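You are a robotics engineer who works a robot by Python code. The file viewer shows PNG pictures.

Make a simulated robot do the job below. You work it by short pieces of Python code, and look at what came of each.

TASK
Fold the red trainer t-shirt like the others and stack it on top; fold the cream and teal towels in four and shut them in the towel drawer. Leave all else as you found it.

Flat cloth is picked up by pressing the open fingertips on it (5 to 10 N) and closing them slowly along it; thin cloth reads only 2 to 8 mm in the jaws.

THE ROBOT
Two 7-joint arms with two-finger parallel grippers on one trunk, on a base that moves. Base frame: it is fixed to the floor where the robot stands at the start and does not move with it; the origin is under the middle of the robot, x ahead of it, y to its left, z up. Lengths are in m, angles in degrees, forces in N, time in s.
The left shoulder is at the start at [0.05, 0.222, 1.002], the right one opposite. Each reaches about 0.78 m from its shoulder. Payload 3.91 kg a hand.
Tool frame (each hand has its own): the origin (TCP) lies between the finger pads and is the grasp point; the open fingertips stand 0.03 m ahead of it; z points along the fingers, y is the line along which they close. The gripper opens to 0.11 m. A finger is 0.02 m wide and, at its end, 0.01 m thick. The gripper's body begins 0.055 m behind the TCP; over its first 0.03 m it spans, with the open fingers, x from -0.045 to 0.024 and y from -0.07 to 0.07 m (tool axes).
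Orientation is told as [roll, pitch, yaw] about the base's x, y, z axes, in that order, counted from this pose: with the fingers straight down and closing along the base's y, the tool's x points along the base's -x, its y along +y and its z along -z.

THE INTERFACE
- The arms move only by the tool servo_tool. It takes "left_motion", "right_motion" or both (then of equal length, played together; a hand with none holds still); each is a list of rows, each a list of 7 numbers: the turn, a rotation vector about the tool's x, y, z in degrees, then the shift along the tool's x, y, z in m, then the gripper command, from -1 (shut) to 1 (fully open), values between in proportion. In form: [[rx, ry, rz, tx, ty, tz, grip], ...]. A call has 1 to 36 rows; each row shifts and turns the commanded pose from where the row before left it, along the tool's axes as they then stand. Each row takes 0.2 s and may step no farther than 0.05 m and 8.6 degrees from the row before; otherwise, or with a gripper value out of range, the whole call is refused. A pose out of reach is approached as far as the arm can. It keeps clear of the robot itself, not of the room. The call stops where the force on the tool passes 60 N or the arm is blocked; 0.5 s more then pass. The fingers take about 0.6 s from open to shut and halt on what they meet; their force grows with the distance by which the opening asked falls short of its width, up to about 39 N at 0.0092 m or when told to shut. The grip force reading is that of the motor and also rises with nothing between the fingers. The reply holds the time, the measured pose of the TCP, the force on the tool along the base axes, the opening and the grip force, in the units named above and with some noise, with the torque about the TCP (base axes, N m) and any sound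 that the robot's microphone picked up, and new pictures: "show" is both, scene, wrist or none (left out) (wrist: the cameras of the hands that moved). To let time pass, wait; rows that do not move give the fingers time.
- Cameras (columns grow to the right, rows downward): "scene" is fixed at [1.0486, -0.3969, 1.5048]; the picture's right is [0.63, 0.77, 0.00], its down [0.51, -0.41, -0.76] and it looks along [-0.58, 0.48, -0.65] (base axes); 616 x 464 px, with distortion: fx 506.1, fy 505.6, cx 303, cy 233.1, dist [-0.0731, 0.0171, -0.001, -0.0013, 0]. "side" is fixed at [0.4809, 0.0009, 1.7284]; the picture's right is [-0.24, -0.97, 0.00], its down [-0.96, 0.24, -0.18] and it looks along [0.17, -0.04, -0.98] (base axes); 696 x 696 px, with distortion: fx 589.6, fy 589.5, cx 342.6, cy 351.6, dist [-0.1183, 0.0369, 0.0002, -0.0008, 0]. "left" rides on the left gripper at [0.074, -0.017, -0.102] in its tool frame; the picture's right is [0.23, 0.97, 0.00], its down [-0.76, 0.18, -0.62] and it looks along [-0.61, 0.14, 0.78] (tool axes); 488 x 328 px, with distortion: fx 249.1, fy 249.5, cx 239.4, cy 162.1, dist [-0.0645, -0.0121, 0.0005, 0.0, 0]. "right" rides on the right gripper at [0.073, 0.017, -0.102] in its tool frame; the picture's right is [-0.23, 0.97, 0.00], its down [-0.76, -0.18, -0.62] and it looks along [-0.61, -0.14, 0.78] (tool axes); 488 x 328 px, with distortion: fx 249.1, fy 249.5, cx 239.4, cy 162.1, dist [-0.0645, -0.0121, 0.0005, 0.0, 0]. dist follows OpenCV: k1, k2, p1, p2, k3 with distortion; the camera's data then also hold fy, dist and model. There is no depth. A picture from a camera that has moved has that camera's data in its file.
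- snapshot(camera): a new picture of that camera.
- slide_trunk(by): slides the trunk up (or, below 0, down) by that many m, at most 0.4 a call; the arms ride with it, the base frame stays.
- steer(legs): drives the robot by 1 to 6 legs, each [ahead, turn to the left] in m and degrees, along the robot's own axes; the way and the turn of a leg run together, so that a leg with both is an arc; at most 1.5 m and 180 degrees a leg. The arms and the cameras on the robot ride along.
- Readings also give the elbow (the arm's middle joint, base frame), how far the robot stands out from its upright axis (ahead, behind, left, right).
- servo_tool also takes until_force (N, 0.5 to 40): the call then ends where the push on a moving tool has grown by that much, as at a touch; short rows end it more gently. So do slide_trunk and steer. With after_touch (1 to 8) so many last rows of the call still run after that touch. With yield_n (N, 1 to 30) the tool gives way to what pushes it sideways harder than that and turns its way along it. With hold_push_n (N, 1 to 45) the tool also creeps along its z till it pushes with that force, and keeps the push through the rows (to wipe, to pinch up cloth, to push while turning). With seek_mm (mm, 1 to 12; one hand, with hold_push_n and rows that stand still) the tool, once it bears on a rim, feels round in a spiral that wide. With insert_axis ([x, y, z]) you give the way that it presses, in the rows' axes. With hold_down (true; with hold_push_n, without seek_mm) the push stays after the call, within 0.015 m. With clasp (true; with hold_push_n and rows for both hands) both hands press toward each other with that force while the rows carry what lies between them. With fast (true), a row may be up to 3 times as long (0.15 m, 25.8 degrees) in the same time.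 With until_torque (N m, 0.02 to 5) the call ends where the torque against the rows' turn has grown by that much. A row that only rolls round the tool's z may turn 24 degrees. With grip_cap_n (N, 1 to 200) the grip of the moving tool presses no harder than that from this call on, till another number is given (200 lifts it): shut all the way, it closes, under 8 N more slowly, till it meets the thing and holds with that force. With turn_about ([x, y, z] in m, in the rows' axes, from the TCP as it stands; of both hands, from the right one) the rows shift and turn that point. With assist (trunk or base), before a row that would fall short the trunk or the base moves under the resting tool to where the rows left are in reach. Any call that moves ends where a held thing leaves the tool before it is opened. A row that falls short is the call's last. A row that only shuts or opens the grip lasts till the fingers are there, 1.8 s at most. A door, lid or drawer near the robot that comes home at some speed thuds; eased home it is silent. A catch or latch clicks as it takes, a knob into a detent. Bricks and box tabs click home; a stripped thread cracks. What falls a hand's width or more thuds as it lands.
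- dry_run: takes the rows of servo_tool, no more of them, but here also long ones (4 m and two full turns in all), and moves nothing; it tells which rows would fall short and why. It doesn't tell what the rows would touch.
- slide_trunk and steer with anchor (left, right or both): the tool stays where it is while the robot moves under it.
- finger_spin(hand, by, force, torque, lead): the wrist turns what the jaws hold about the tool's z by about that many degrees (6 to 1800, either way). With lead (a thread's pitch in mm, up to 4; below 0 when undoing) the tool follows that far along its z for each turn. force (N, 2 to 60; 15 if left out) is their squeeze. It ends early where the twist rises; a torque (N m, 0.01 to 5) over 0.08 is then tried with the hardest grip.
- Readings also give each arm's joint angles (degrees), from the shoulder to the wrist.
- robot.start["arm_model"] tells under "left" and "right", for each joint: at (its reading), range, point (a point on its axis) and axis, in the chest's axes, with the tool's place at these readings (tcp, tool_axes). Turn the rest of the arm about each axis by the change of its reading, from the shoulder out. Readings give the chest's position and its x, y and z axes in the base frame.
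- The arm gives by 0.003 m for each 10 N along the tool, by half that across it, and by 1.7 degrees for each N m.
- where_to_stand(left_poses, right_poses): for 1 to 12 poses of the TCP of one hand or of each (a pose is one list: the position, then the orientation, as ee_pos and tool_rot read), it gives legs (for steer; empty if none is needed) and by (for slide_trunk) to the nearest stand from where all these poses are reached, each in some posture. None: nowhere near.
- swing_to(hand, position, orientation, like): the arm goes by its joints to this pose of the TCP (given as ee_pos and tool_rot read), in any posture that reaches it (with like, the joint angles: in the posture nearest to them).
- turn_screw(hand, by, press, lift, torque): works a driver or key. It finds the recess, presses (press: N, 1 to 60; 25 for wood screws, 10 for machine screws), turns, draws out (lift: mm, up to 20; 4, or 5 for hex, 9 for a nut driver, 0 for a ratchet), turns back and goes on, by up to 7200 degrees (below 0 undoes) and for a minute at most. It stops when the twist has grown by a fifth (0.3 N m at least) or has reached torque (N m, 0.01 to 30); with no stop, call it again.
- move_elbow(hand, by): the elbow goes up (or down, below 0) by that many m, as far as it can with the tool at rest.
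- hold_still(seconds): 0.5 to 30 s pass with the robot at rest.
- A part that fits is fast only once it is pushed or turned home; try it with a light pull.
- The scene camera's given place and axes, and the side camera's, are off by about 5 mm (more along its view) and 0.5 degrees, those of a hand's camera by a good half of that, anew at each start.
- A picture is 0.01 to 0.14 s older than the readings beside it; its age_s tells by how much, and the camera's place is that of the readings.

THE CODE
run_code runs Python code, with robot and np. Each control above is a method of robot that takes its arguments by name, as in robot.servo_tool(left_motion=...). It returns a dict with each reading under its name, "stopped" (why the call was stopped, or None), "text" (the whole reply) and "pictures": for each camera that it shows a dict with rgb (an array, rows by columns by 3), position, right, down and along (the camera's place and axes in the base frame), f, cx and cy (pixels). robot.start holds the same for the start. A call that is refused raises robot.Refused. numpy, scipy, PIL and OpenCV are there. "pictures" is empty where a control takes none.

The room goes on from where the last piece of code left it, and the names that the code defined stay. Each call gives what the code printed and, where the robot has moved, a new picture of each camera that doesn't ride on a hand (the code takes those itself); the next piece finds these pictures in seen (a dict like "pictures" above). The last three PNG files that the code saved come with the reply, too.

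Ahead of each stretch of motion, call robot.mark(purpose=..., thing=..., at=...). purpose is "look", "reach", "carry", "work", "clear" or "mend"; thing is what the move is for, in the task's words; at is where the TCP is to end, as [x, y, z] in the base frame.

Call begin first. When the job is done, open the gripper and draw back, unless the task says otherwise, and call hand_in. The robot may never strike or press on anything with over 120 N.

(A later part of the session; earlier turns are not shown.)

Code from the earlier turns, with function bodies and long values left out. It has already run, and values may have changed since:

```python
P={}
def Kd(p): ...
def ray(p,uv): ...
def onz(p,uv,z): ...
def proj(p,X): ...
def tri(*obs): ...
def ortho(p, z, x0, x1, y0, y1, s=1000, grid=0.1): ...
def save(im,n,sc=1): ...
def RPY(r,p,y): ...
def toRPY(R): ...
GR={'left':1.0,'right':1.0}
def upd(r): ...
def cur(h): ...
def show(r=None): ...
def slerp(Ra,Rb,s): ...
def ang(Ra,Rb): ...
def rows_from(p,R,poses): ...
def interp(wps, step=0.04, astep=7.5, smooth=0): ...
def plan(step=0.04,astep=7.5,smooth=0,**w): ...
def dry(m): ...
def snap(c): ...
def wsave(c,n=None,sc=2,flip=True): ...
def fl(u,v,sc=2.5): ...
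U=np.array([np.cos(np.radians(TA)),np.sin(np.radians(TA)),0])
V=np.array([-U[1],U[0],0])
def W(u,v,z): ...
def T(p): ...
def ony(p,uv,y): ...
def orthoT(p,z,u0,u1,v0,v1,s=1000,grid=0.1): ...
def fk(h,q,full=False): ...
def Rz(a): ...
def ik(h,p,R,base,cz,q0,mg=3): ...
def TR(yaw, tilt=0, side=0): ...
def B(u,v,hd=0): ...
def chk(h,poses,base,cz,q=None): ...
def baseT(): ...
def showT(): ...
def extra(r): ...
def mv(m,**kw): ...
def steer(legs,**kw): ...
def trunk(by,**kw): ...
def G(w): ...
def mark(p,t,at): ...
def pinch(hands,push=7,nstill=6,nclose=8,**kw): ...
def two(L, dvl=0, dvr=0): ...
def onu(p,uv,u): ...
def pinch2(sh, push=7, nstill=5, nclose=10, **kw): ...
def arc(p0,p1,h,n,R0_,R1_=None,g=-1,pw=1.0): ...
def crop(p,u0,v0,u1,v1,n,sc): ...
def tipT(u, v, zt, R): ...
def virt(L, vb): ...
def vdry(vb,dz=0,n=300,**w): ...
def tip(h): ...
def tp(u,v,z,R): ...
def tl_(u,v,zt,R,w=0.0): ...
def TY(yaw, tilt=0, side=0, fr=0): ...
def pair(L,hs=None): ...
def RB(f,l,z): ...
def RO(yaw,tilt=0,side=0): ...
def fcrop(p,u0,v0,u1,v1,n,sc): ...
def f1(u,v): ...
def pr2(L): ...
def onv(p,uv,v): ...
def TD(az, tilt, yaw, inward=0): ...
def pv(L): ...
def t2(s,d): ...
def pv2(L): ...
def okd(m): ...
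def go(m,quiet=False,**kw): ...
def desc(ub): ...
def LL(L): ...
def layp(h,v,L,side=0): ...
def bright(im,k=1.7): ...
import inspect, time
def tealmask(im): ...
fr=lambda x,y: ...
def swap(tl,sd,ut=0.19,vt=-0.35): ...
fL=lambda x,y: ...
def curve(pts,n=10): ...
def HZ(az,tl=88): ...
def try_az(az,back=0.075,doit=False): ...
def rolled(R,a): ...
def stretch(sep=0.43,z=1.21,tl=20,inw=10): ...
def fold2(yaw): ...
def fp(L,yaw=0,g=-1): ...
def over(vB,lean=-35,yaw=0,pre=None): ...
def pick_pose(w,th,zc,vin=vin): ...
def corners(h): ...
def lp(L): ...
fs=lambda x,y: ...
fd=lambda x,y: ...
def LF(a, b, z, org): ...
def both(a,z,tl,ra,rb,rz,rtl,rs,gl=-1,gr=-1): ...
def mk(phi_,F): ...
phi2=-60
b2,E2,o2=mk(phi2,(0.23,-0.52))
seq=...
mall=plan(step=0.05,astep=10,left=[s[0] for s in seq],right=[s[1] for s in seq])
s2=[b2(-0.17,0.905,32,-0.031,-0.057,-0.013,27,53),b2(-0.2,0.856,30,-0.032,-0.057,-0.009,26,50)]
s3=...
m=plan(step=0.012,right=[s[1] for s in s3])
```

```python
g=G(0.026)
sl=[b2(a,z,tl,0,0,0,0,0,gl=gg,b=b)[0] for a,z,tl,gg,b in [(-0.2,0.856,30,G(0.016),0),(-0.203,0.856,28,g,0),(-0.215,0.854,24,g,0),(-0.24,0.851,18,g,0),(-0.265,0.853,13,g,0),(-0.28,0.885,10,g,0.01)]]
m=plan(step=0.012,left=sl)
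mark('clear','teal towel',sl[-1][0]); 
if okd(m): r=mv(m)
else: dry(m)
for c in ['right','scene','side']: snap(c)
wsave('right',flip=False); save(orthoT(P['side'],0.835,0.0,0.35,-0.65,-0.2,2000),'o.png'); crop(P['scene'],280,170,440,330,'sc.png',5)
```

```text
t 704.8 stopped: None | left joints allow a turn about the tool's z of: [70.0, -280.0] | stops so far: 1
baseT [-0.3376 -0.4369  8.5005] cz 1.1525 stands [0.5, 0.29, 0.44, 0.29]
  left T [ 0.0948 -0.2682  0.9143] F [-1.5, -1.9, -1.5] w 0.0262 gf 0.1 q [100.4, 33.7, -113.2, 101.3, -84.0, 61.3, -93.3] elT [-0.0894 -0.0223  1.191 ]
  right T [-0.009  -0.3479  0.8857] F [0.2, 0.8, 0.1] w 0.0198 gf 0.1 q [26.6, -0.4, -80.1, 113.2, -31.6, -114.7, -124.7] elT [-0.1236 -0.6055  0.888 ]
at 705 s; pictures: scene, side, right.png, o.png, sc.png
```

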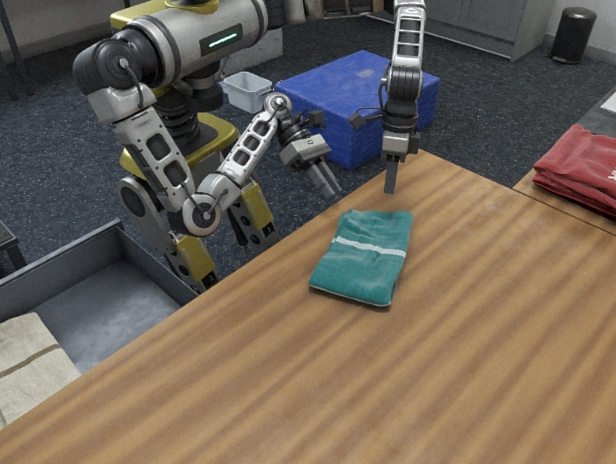

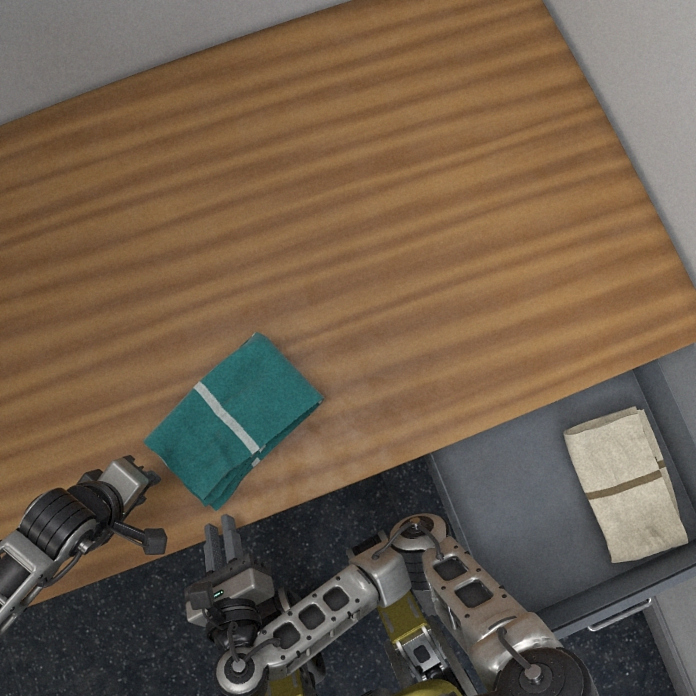

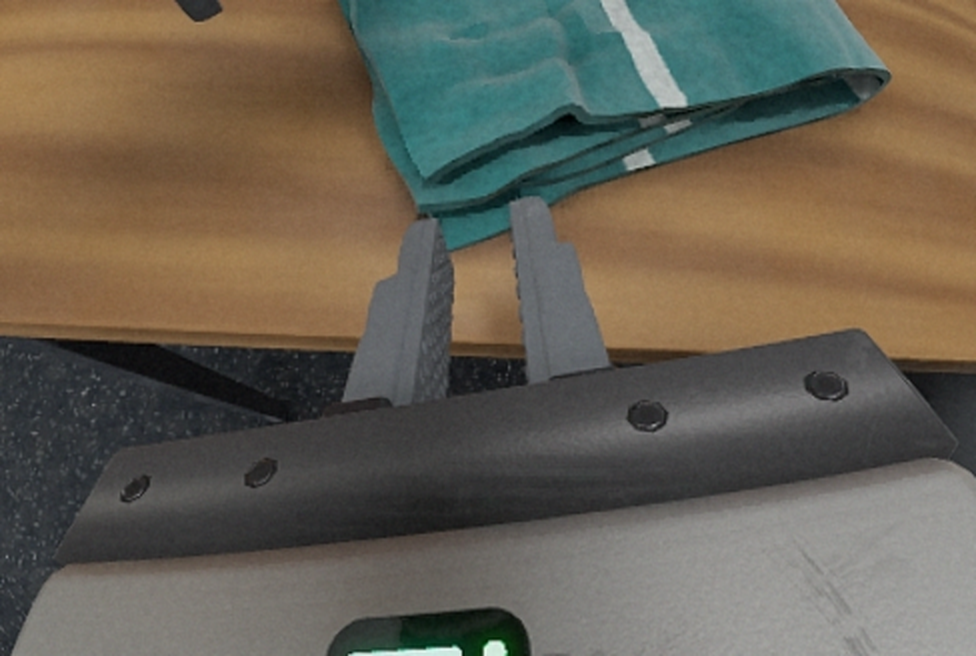

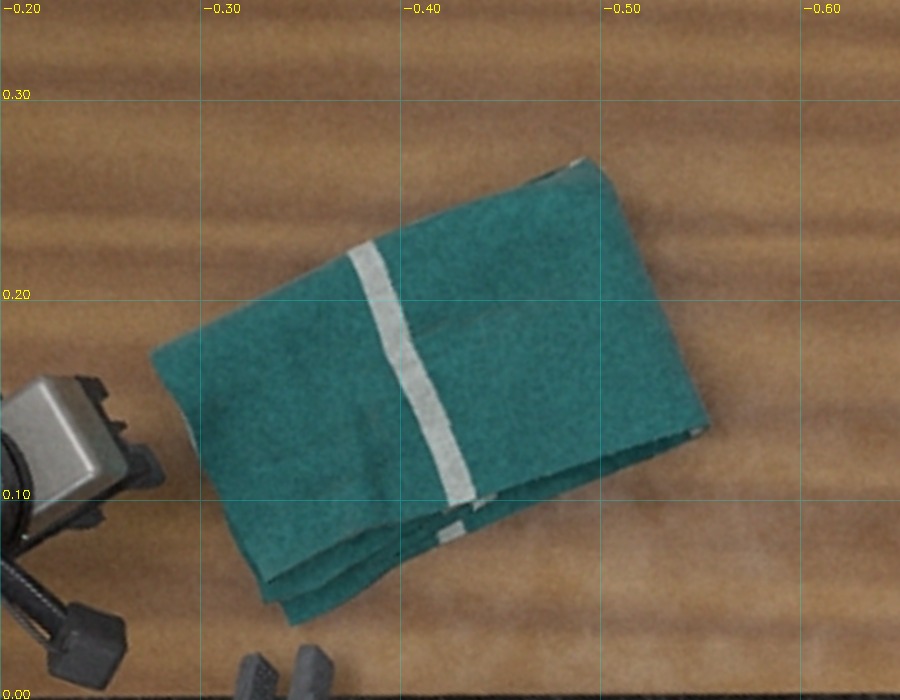

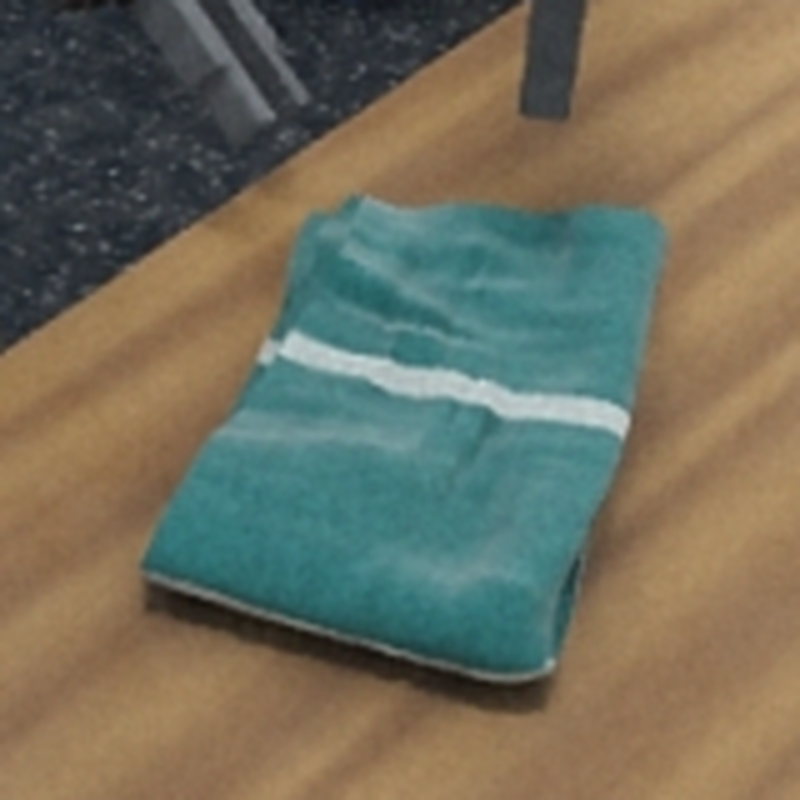

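```python
phi3=-66; E3=Rz(phi3); Fc=W(0.198,-0.525,0); aD=E3@U; bD=E3@V
def pk(w,th,zc,ain=-0.036):
    R=E3@TR(90,-th,0); c=np.radians(th)
    t=Fc+aD*(ain+w/2*np.cos(c))+np.array([0,0,zc-w/2*np.sin(c)])
    return (t-0.03*R[:,2],R,G(w))
w0=0.062
pre=pk(w0,8,0.90); dn=pk(w0,8,0.847)
Rl=RO(70,15,-10); park=(RB(0.44,0.27,1.0)-0.03*Rl[:,2],Rl,G(0.026))
pr,Rr0=cur('right')
mid=(pr+W(0.05,-0.08,0.08)-W(0,0,0),slerp(Rr0,pre[1],0.3),G(0.03))
m=plan(step=0.04,left=[park,park,park],right=[mid,pre,dn]); dry(m)
```

```text
right hand would fall short: row 3, 4, 5, 6, 7, 8, 9, 10, 11, 12, 13, 14, 15, 16, 17, 18, 19, 20, 21, 22, 23, 24, 25 (row 3: the arm would meet the robot's body; short by 0.016 m and 7.0 degrees; another posture of the arm reaches the last pose; with assist the robot looks for a place from which the rows are in reach)
at 705 s; pictures: scene, side
```

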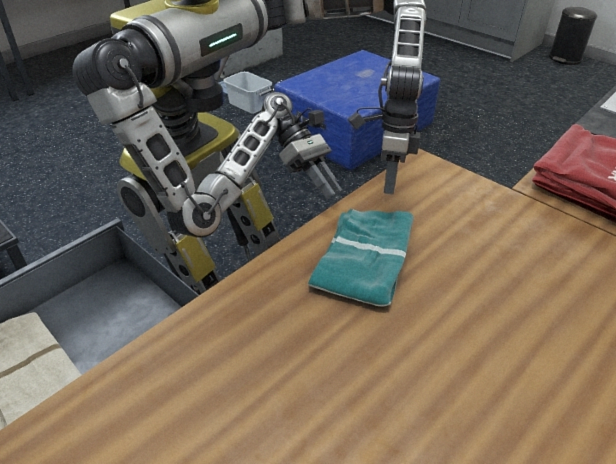

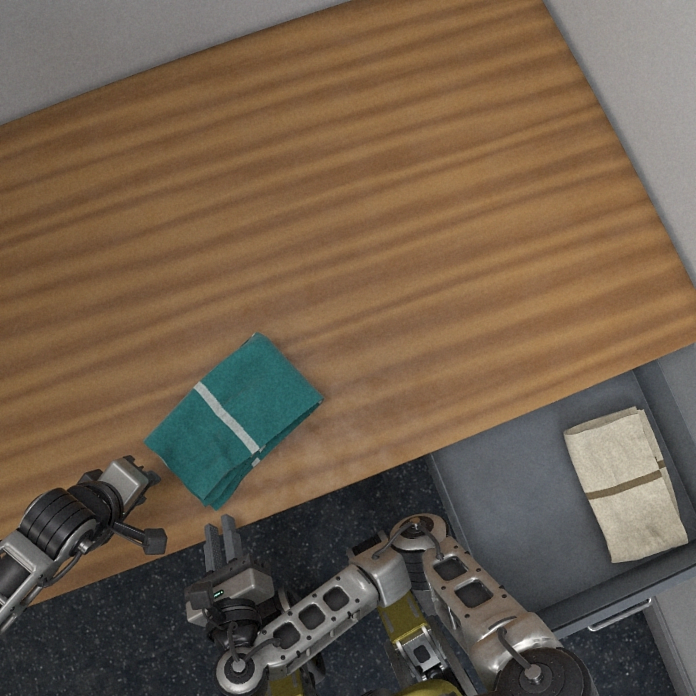

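```python
def pk(w,th,zc,ain=-0.036,yw=-90):
    R=E3@TR(yw,-th,0); c=np.radians(th)
    t=Fc+aD*(ain+w/2*np.cos(c))+np.array([0,0,zc-w/2*np.sin(c)])
    return (t-0.03*R[:,2],R,G(w))
opts={}
for yw in (-90,90):
    pre=pk(w0,8,0.90,yw=yw); dn=pk(w0,8,0.847,yw=yw)
    opts[(yw,'a')]=[(W(0.07,-0.42,0.95),Rr0,G(0.03)),(W(0.16,-0.50,0.98),slerp(Rr0,pre[1],0.5),G(0.05)),pre,dn]
    opts[(yw,'b')]=[(W(0.06,-0.42,0.95),slerp(Rr0,HZ(55,75),0.5),G(0.03)),(W(0.13,-0.50,0.99),HZ(60,70),G(0.04)),(W(0.18,-0.53,0.98),slerp(HZ(60,70),pre[1],0.6),G(0.05)),pre,dn]
for k,L in opts.items():
    m=plan(step=0.05,astep=8.5,left=[park]*len(L),right=L)
    print(k,len(m['right_motion']),robot.dry_run(**{h:v[:36] for h,v in m.items()})['text'][:260])
```

```text
(-90, 'a') 16 every row is in reach
(-90, 'b') 22 every row is in reach
(90, 'a') 30 right hand would fall short: row 12, 13, 14, 15, 16, 17, 18, 19, 20, 21, 22, 23, 24, 25, 26, 27, 28 (row 12: the arm would meet the robot's body; short by 0.011 m and 8.0 degrees; another posture of the arm reaches the last pose; with assist the robot looks fo
(90, 'b') 30 every row is in reach
at 705 s; pictures: scene, side
```

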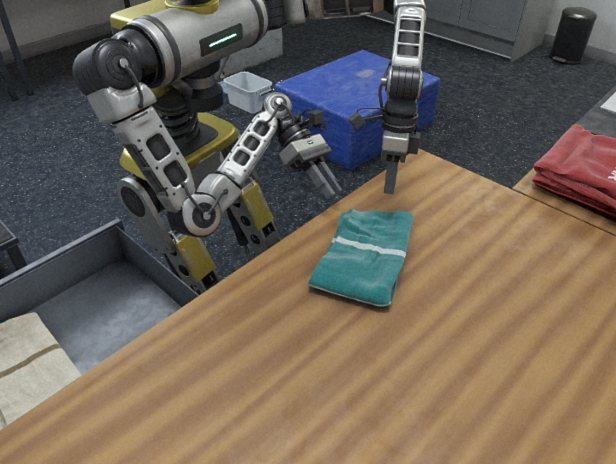

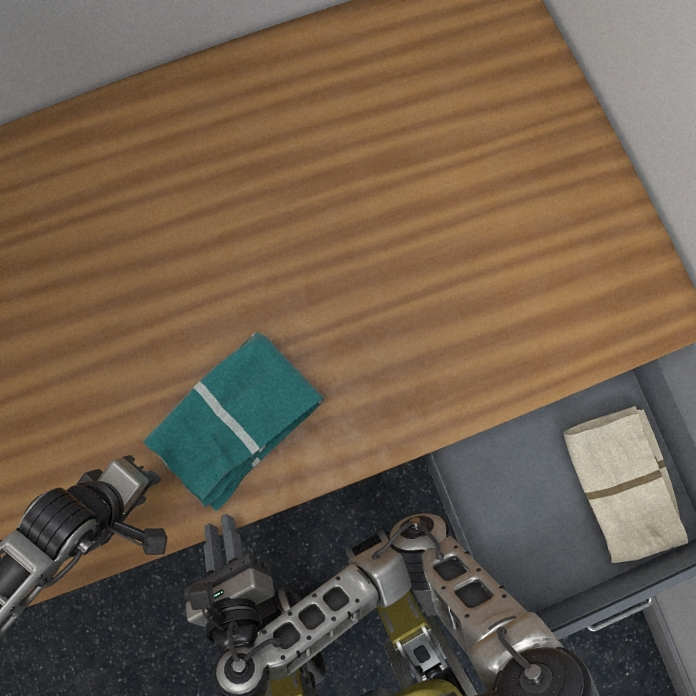

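```python
vb=(-0.549,-0.452,-37.5)
def layR(v,L,yw=90,side=0): return [(tp(u,v,z,TR(yw,tl,side)),TR(yw,tl,side),-1) for u,z,tl in L]
def liftL():
    out=[]
    for a,z,th in [(-0.035,0.85,17),(-0.05,0.92,18),(-0.09,1.0,15),(-0.13,1.07,12)]:
        R=E3@TR(-90,-th,0); out.append((Fc+aD*a+[0,0,z]-0.03*R[:,2],R,-1))
    return out
layA=[(-0.085,1.07,24),(-0.07,0.995,33),(-0.045,0.96,37),(-0.033,0.923,37),(-0.115,0.888,30),(-0.24,0.79,15),(-0.285,0.72,4)]
L=opts[(-90,'a')]
lay=virt(layR(-0.80,layA),vb)
midc=(0.5*(liftL()[-1][0]+lay[0][0])+[0,0,0.01],slerp(liftL()[-1][1],lay[0][1],0.5),-1)
ch=L+liftL()+[midc]+lay
m=plan(step=0.15,astep=25,left=[park]*len(ch),right=ch); print(len(m['right_motion'])); dry(m)
print(T(lay[0][0]),ang(liftL()[-1][1],lay[0][1]))
```

```text
22
every row is in reach
[ 0.2266 -0.3537  1.0974] 68.92463088836871
at 705 s; pictures: scene, side
```

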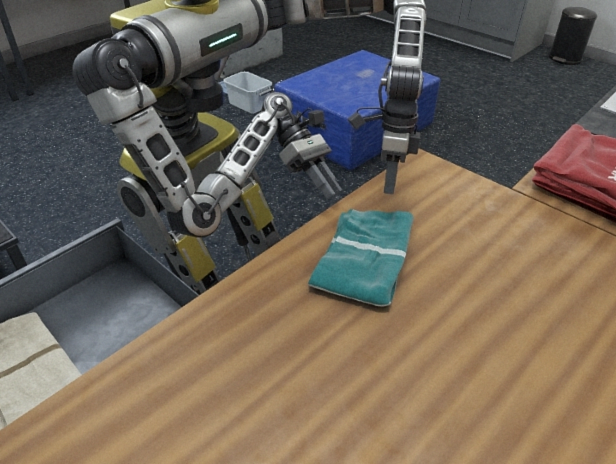

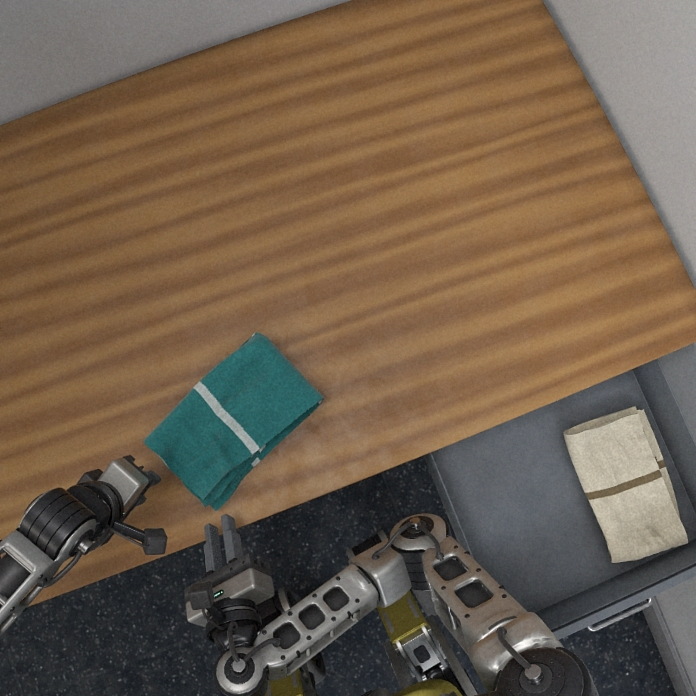

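```python
pl,Rl0=cur('left')
Lp=[(pl+(park[0]-pl)*s,slerp(Rl0,park[1],s),G(0.026)) for s in (0.4,0.85,1,1)]
m=plan(step=0.03,astep=7,smooth=1,left=Lp,right=L)
if okd(m):
    mark('reach','teal towel',L[-1][0]); r=mv(m)
    for c in ['right','scene']: snap(c)
    wsave('right',flip=False); crop(P['scene'],270,190,450,350,'sc.png',5)
else: dry(m)
```

```text
right hand would fall short: row 9, 10, 11, 12, 13, 14 (row 9: joint 6, 7 at its end (1 is at the shoulder); short by 0.017 m and 4.0 degrees; another posture of the arm reaches the last pose; with assist the robot looks for a place from which the rows are in reach)
at 705 s; pictures: scene, side
```

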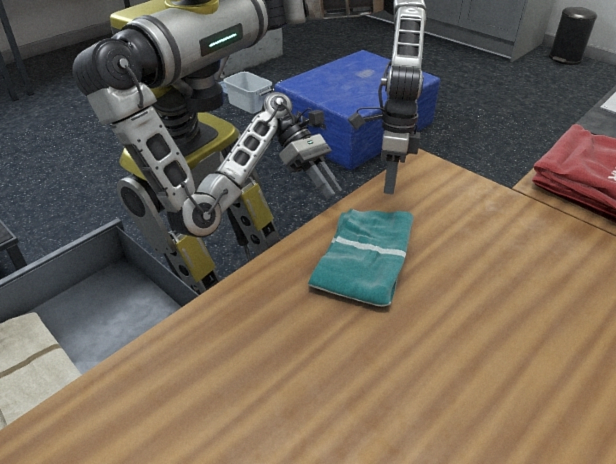

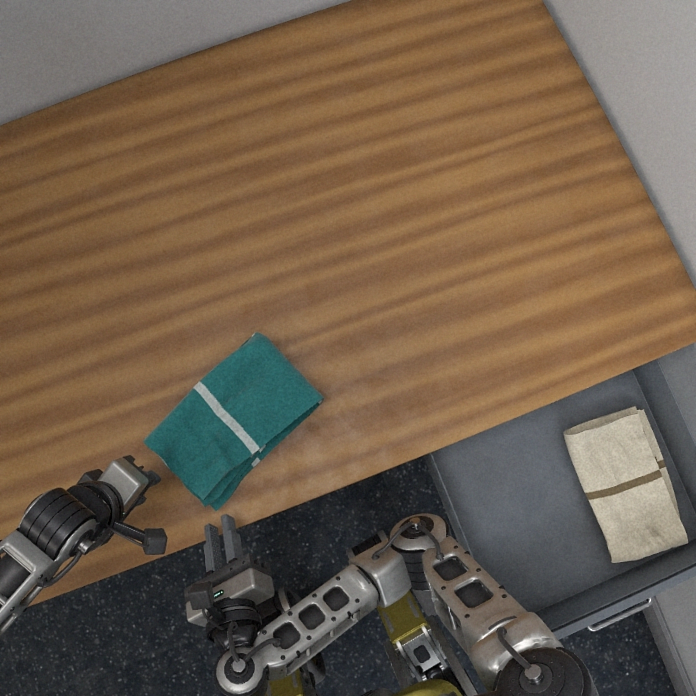

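```python
pre=pk(w0,8,0.90); dn=pk(w0,8,0.847)
cands={'b':opts[(-90,'b')],
'c':[(W(0.08,-0.44,0.95),slerp(Rr0,HZ(45,65),0.5),G(0.03)),(W(0.17,-0.52,0.97),HZ(40,55),G(0.045)),(W(0.20,-0.53,0.95),slerp(HZ(40,55),pre[1],0.6),G(0.055)),pre,dn],
'd':[(W(0.08,-0.43,0.94),Rr0,G(0.03)),(W(0.18,-0.52,0.95),Rr0,G(0.045)),(W(0.21,-0.53,0.94),slerp(Rr0,pre[1],0.5),G(0.055)),pre,dn]}
ms={}
for k,L in cands.items():
    Lp=[(pl+(park[0]-pl)*s,slerp(Rl0,park[1],s),G(0.026)) for s in (0.4,0.85,1,1,1)]
    ms[k]=plan(step=0.03,astep=7,smooth=1,left=Lp,right=L)
    print(k,len(ms[k]['right_motion']),robot.dry_run(**ms[k])['text'][:260])
```

```text
b 23 every row is in reach
c 21 every row is in reach
d 22 every row is in reach
at 705 s; pictures: scene, side
```

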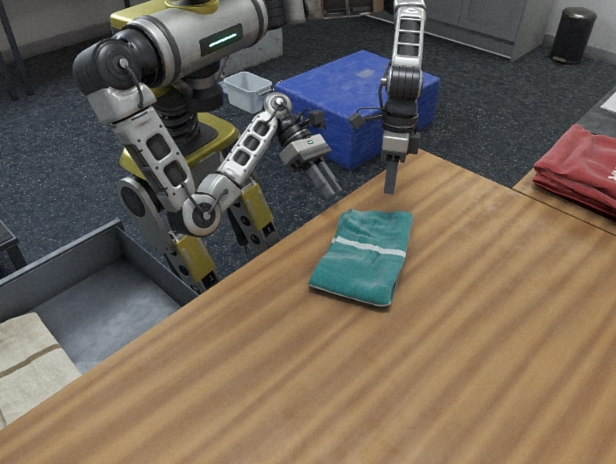

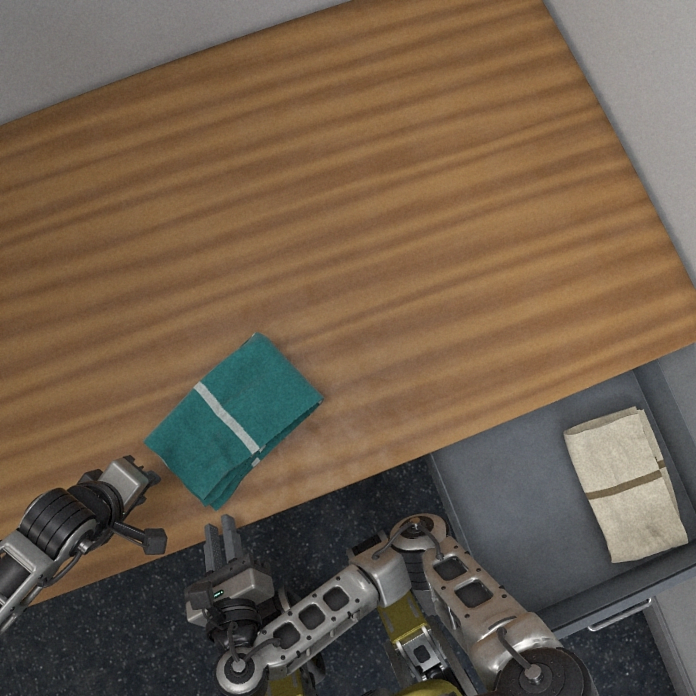

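```python
L=cands['c'][:-1]
Lp=[(pl+(park[0]-pl)*s,slerp(Rl0,park[1],s),G(0.026)) for s in (0.4,0.85,1,1)]
m=plan(step=0.03,astep=7,smooth=1,left=Lp,right=L)
mark('reach','teal towel',dn[0]); r=mv(m)
if not r['stopped'] and np.linalg.norm(cur('right')[0]-pre[0])<0.005 and ang(cur('right')[1],pre[1])<2:
    r=mv(plan(step=0.02,right=[dn]))
for c in ['right','scene']: snap(c)
wsave('right',flip=False); crop(P['scene'],270,190,450,350,'sc.png',5)
```

```text
t 709.1 stopped: None | left joints allow a turn about the tool's z of: [100.0, -230.0] | right joints allow a turn about the tool's z of: [330.0, -20.0] | stops so far: 1
baseT [-0.3376 -0.4369  8.5005] cz 1.151 stands [0.62, 0.29, 0.56, 0.43]
  left T [ 0.0496 -0.1011  1.0284] F [-2.3, -1.4, 0.3] w 0.0262 gf 0.1 q [118.7, 68.9, -112.0, 115.5, -82.9, 72.8, -63.5] elT [-0.2475  0.0767  1.204 ]
  right T [ 0.1976 -0.5224  0.9267] F [-1.2, 0.6, -0.3] w 0.0606 gf 0.1 q [65.0, 29.8, -56.1, 79.8, 71.3, -101.7, -154.1] elT [ 0.0075 -0.7434  1.048 ]
t 710.2 stopped: None | right joints allow a turn about the tool's z of: [340.0, -10.0] | stops so far: 1
baseT [-0.3376 -0.4369  8.5005] cz 1.1511 stands [0.62, 0.29, 0.56, 0.43]
  left T [ 0.0496 -0.1012  1.0288] F [-2.0, -1.8, 0.8] w 0.0262 gf 0.0 q [118.7, 68.9, -112.0, 115.5, -82.8, 72.8, -63.5] elT [-0.2475  0.0767  1.204 ]
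  right T [ 0.1977 -0.5245  0.872 ] F [-1.0, 0.2, -0.3] w 0.0606 gf 0.0 q [59.9, 29.6, -57.7, 77.1, 68.5, -95.4, -157.1] elT [-0.0016 -0.7433  1.027 ]
at 710 s; pictures: scene, side, right.png, sc.png
```

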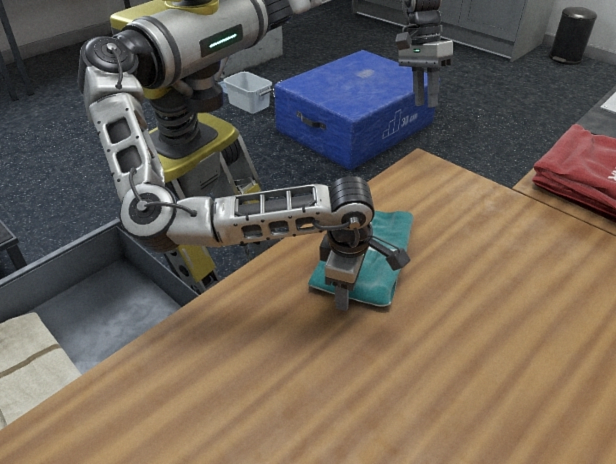

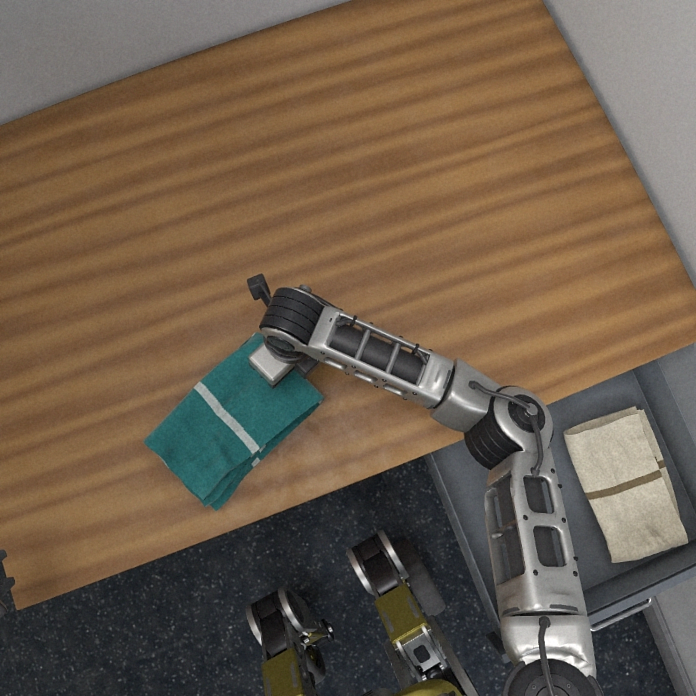

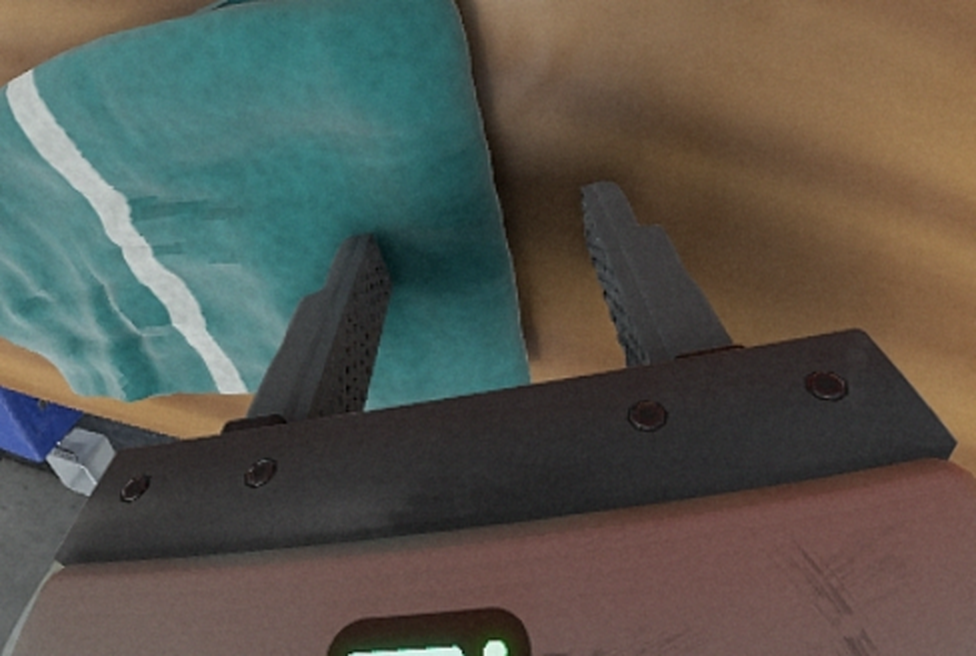

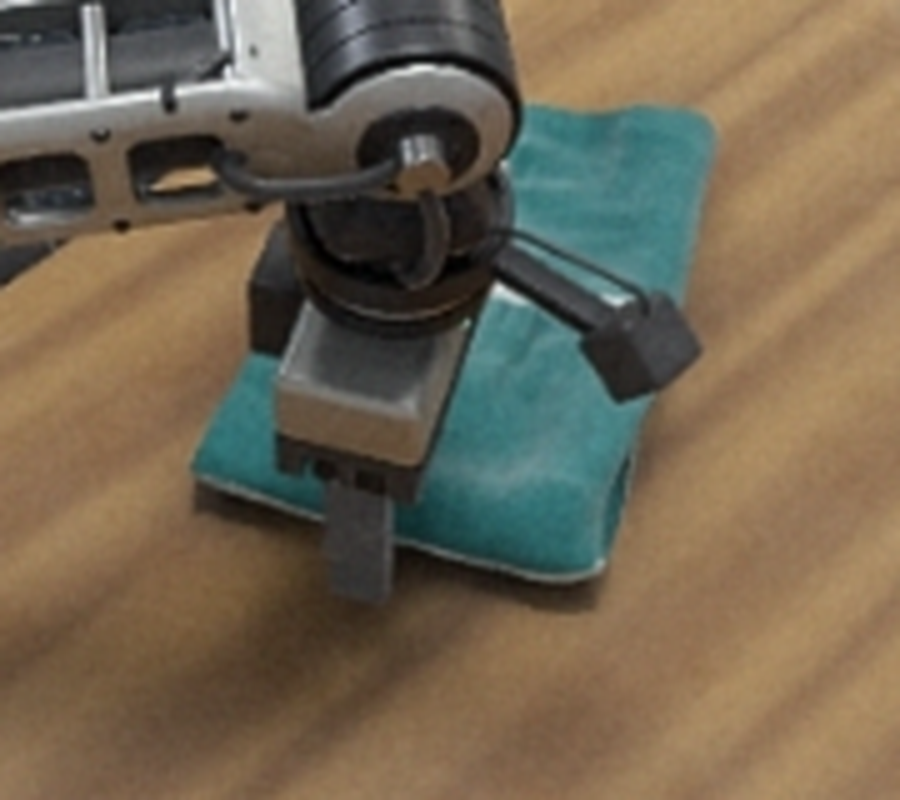

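```python
mark('work','teal towel',cur('right')[0]-[0,0,0.013])
r=mv({'right_motion':[[0,0,0,0,0,0,GR['right']]]*9},hold_push_n=8)
print(corners('right'))
snap('right'); wsave('right',flip=False)
```

```text
t 712.3 stopped: None | right joints allow a turn about the tool's z of: [350.0, -10.0] | stops so far: 1
baseT [-0.3376 -0.4369  8.4005] cz 1.1511 stands [0.62, 0.29, 0.56, 0.43]
  left T [ 0.0493 -0.1013  1.0288] F [-2.0, -1.9, 0.7] w 0.0262 gf 0.1 q [118.7, 68.9, -112.0, 115.5, -82.9, 72.8, -63.5] elT [-0.2475  0.0767  1.204 ]
  right T [ 0.1968 -0.5229  0.8573] F [-0.7, 0.0, 6.5] w 0.0606 gf 0.0 q [58.6, 29.2, -58.1, 76.2, 67.8, -93.6, -157.7] elT [-0.0045 -0.742   1.02  ]
{'+y out': array([ 0.2114, -0.5551,  0.8216]), '+y in': array([ 0.2073, -0.5461,  0.8231]), '-y in': array([ 0.1828, -0.4914,  0.8322]), '-y out': array([ 0.1787, -0.4824,  0.8336])}
at 712 s; pictures: scene, side, right.png
```

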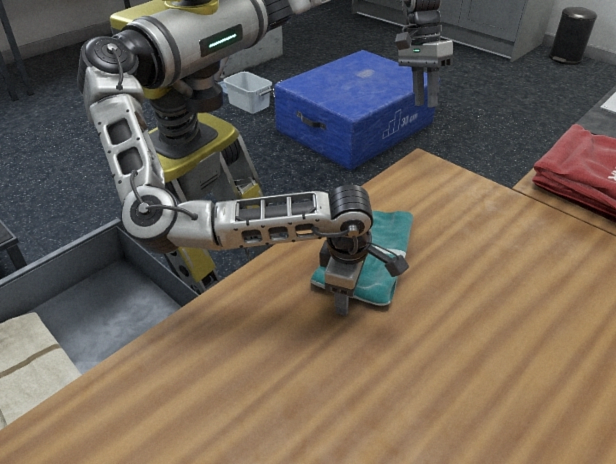

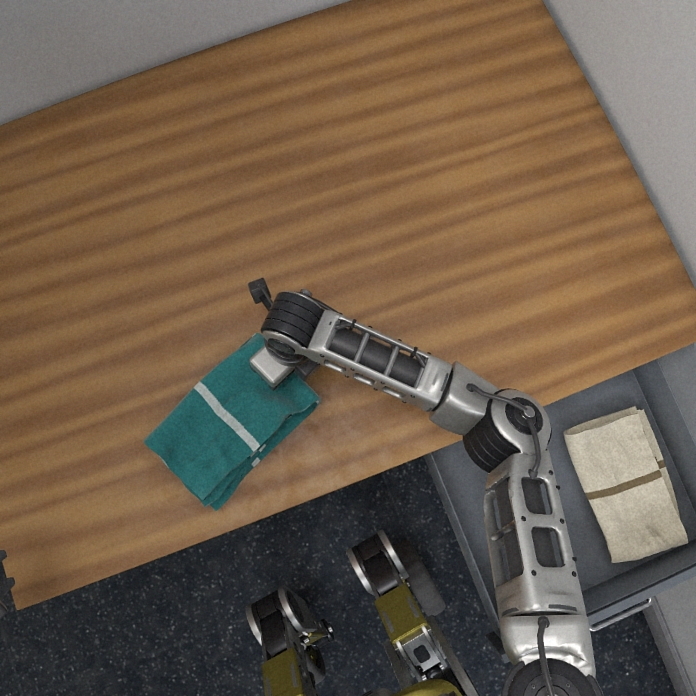

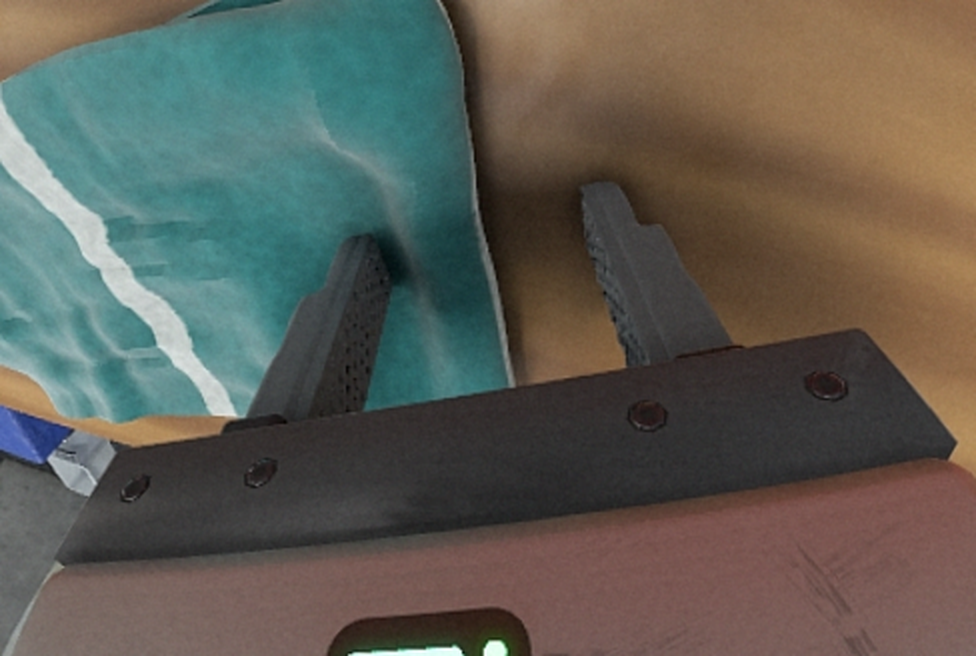

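```python
ain=float((W(0.1828,-0.4914,0)-Fc)@aD); print(ain)
n=11; L=[]
for i in range(1,n+1):
    wc=0.062-(0.062-0.018)*i/n; w=wc; k=min(i/3,1); dz=0.0105-0.0015*k
    th=min(19,np.degrees(np.arcsin(min(0.9,dz/(w+0.01)))))
    p_,R_,_=pk(w,th,0.8322-0.0014*k,ain); L.append((p_,R_,G(wc)))
p_,R_,_=pk(0.011,19,0.8308,ain)
L+=[(p_,R_,-1)]*4
m={'right_motion':[[0,0,0,0,0,0,GR['right']]]*2+rows_from(*cur('right'),L)}
if okd(m):
    mark('work','teal towel',L[-1][0])
    r=mv(m,hold_push_n=8)
    print(corners('right'))
    for c in ['right','scene']: snap(c)
    wsave('right',flip=False); crop(P['scene'],270,180,450,350,'sc.png',5)
else: dry(m)
```

```text
-0.036877524351543504
t 716.0 stopped: None | right joints allow a turn about the tool's z of: [350.0, -10.0] | stops so far: 1
baseT [-0.3376 -0.4369  8.5005] cz 1.1512 stands [0.62, 0.29, 0.56, 0.43]
  left T [ 0.0492 -0.1013  1.029 ] F [-1.0, -2.1, 0.4] w 0.0262 gf 0.1 q [118.7, 68.9, -112.0, 115.5, -82.8, 72.8, -63.5] elT [-0.2475  0.0767  1.204 ]
  right T [ 0.1903 -0.5051  0.859 ] F [1.7, -0.7, 9.2] w 0.0091 gf 38.9 q [56.2, 28.7, -53.9, 74.6, 74.1, -91.3, -160.1] elT [-0.0094 -0.7414  1.011 ]
{'+y out': array([ 0.1922, -0.509 ,  0.8259]), '+y in': array([ 0.1883, -0.5004,  0.829 ]), '-y in': array([ 0.1848, -0.4925,  0.8319]), '-y out': array([ 0.181 , -0.4838,  0.8351])}
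at 716 s; pictures: scene, side, right.png, sc.png
```

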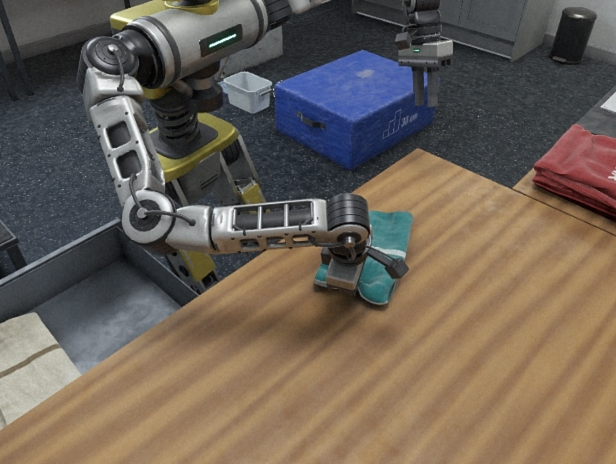

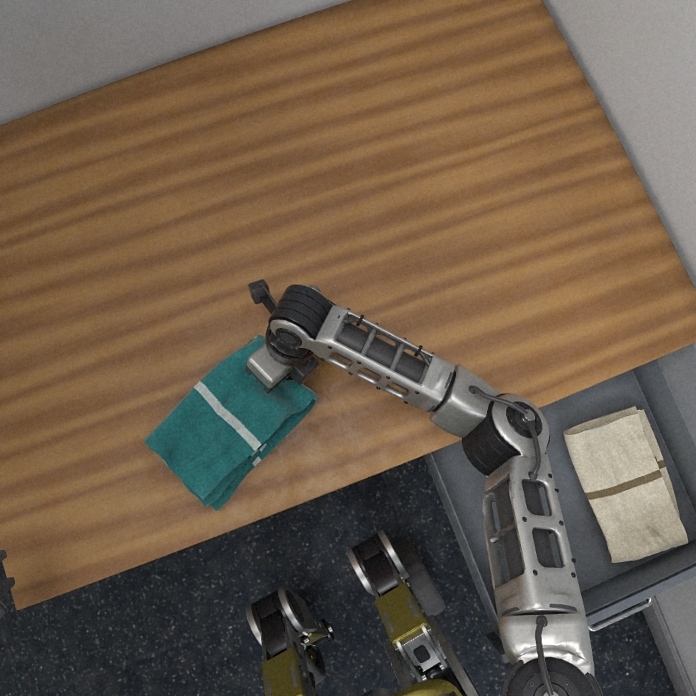

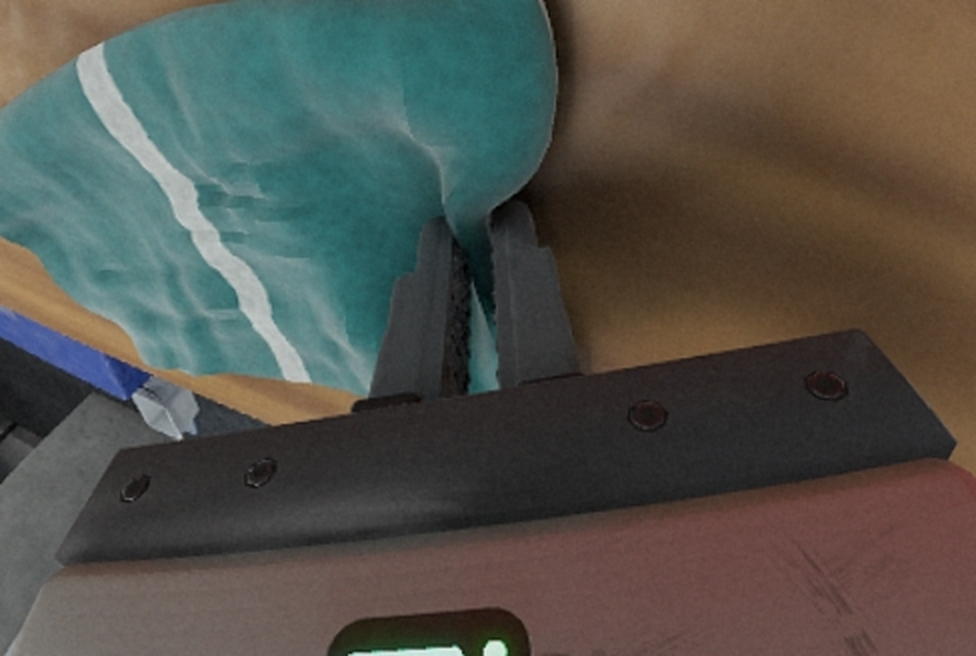

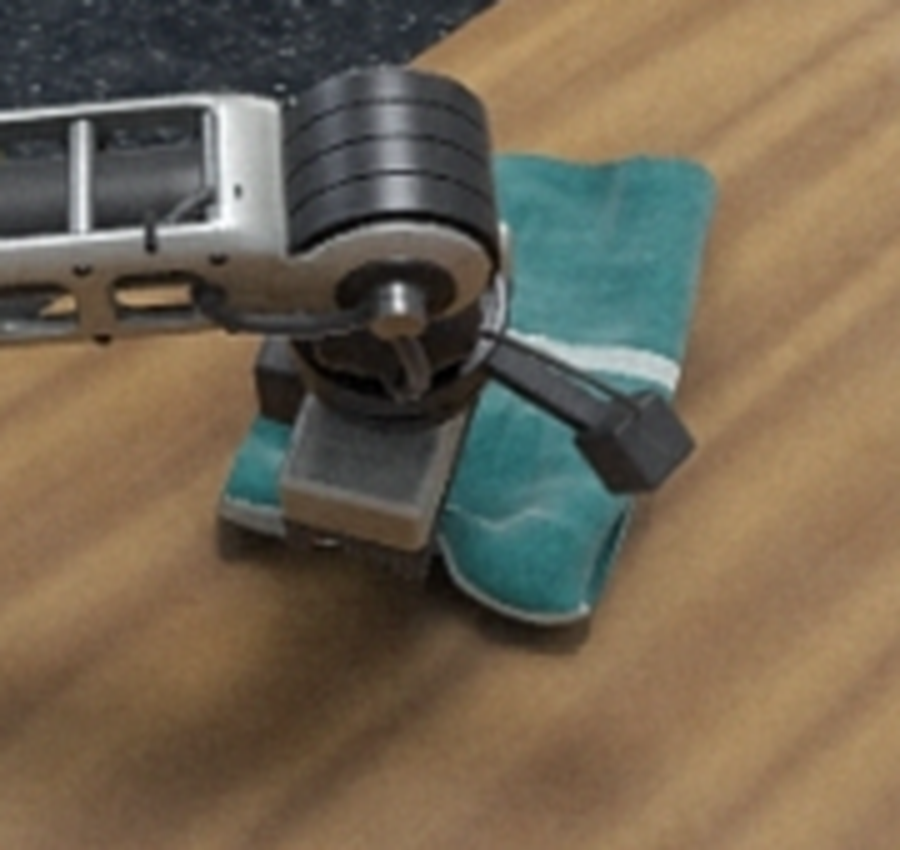

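```python
lay0=virt(layR(-0.80,[(-0.10,1.09,20)]),vb)[0]
LL=liftL(); midc=(0.5*(LL[-1][0]+lay0[0])+[0,0,0.005],slerp(LL[-1][1],lay0[1],0.5),-1)
m=plan(step=0.018,astep=6,smooth=1,right=LL+[midc,lay0]); print(len(m['right_motion']))
if okd(m):
    mark('carry','teal towel',lay0[0]); r=mv(m)
    time.sleep(2)
    for c in ['right','scene','side','left']: snap(c)
    wsave('right',flip=False); wsave('left',flip=False); save(bright(np.ascontiguousarray(P['scene']['rgb'][70:290,340:500])),'sc.png',4.4)
else: dry(m)
```

```text
29
t 722.3 stopped: None | right joints allow a turn about the tool's z of: [250.0, -100.0] | stops so far: 1
baseT [-0.3376 -0.4369  8.5005] cz 1.1506 stands [0.6, 0.29, 0.56, 0.33]
  left T [ 0.0501 -0.101   1.0289] F [-1.3, -2.4, 0.4] w 0.0262 gf 0.0 q [118.9, 68.8, -112.0, 115.4, -82.7, 72.9, -63.5] elT [-0.2475  0.0767  1.204 ]
  right T [ 0.2177 -0.3623  1.1137] F [-1.0, 0.8, -0.4] w 0.0078 gf 36.4 q [96.6, 11.4, -71.4, 66.8, 82.5, -91.9, -72.6] elT [ 0.0399 -0.6437  1.191 ]
at 725 s; pictures: scene, side, right.png, left.png, sc.png
```

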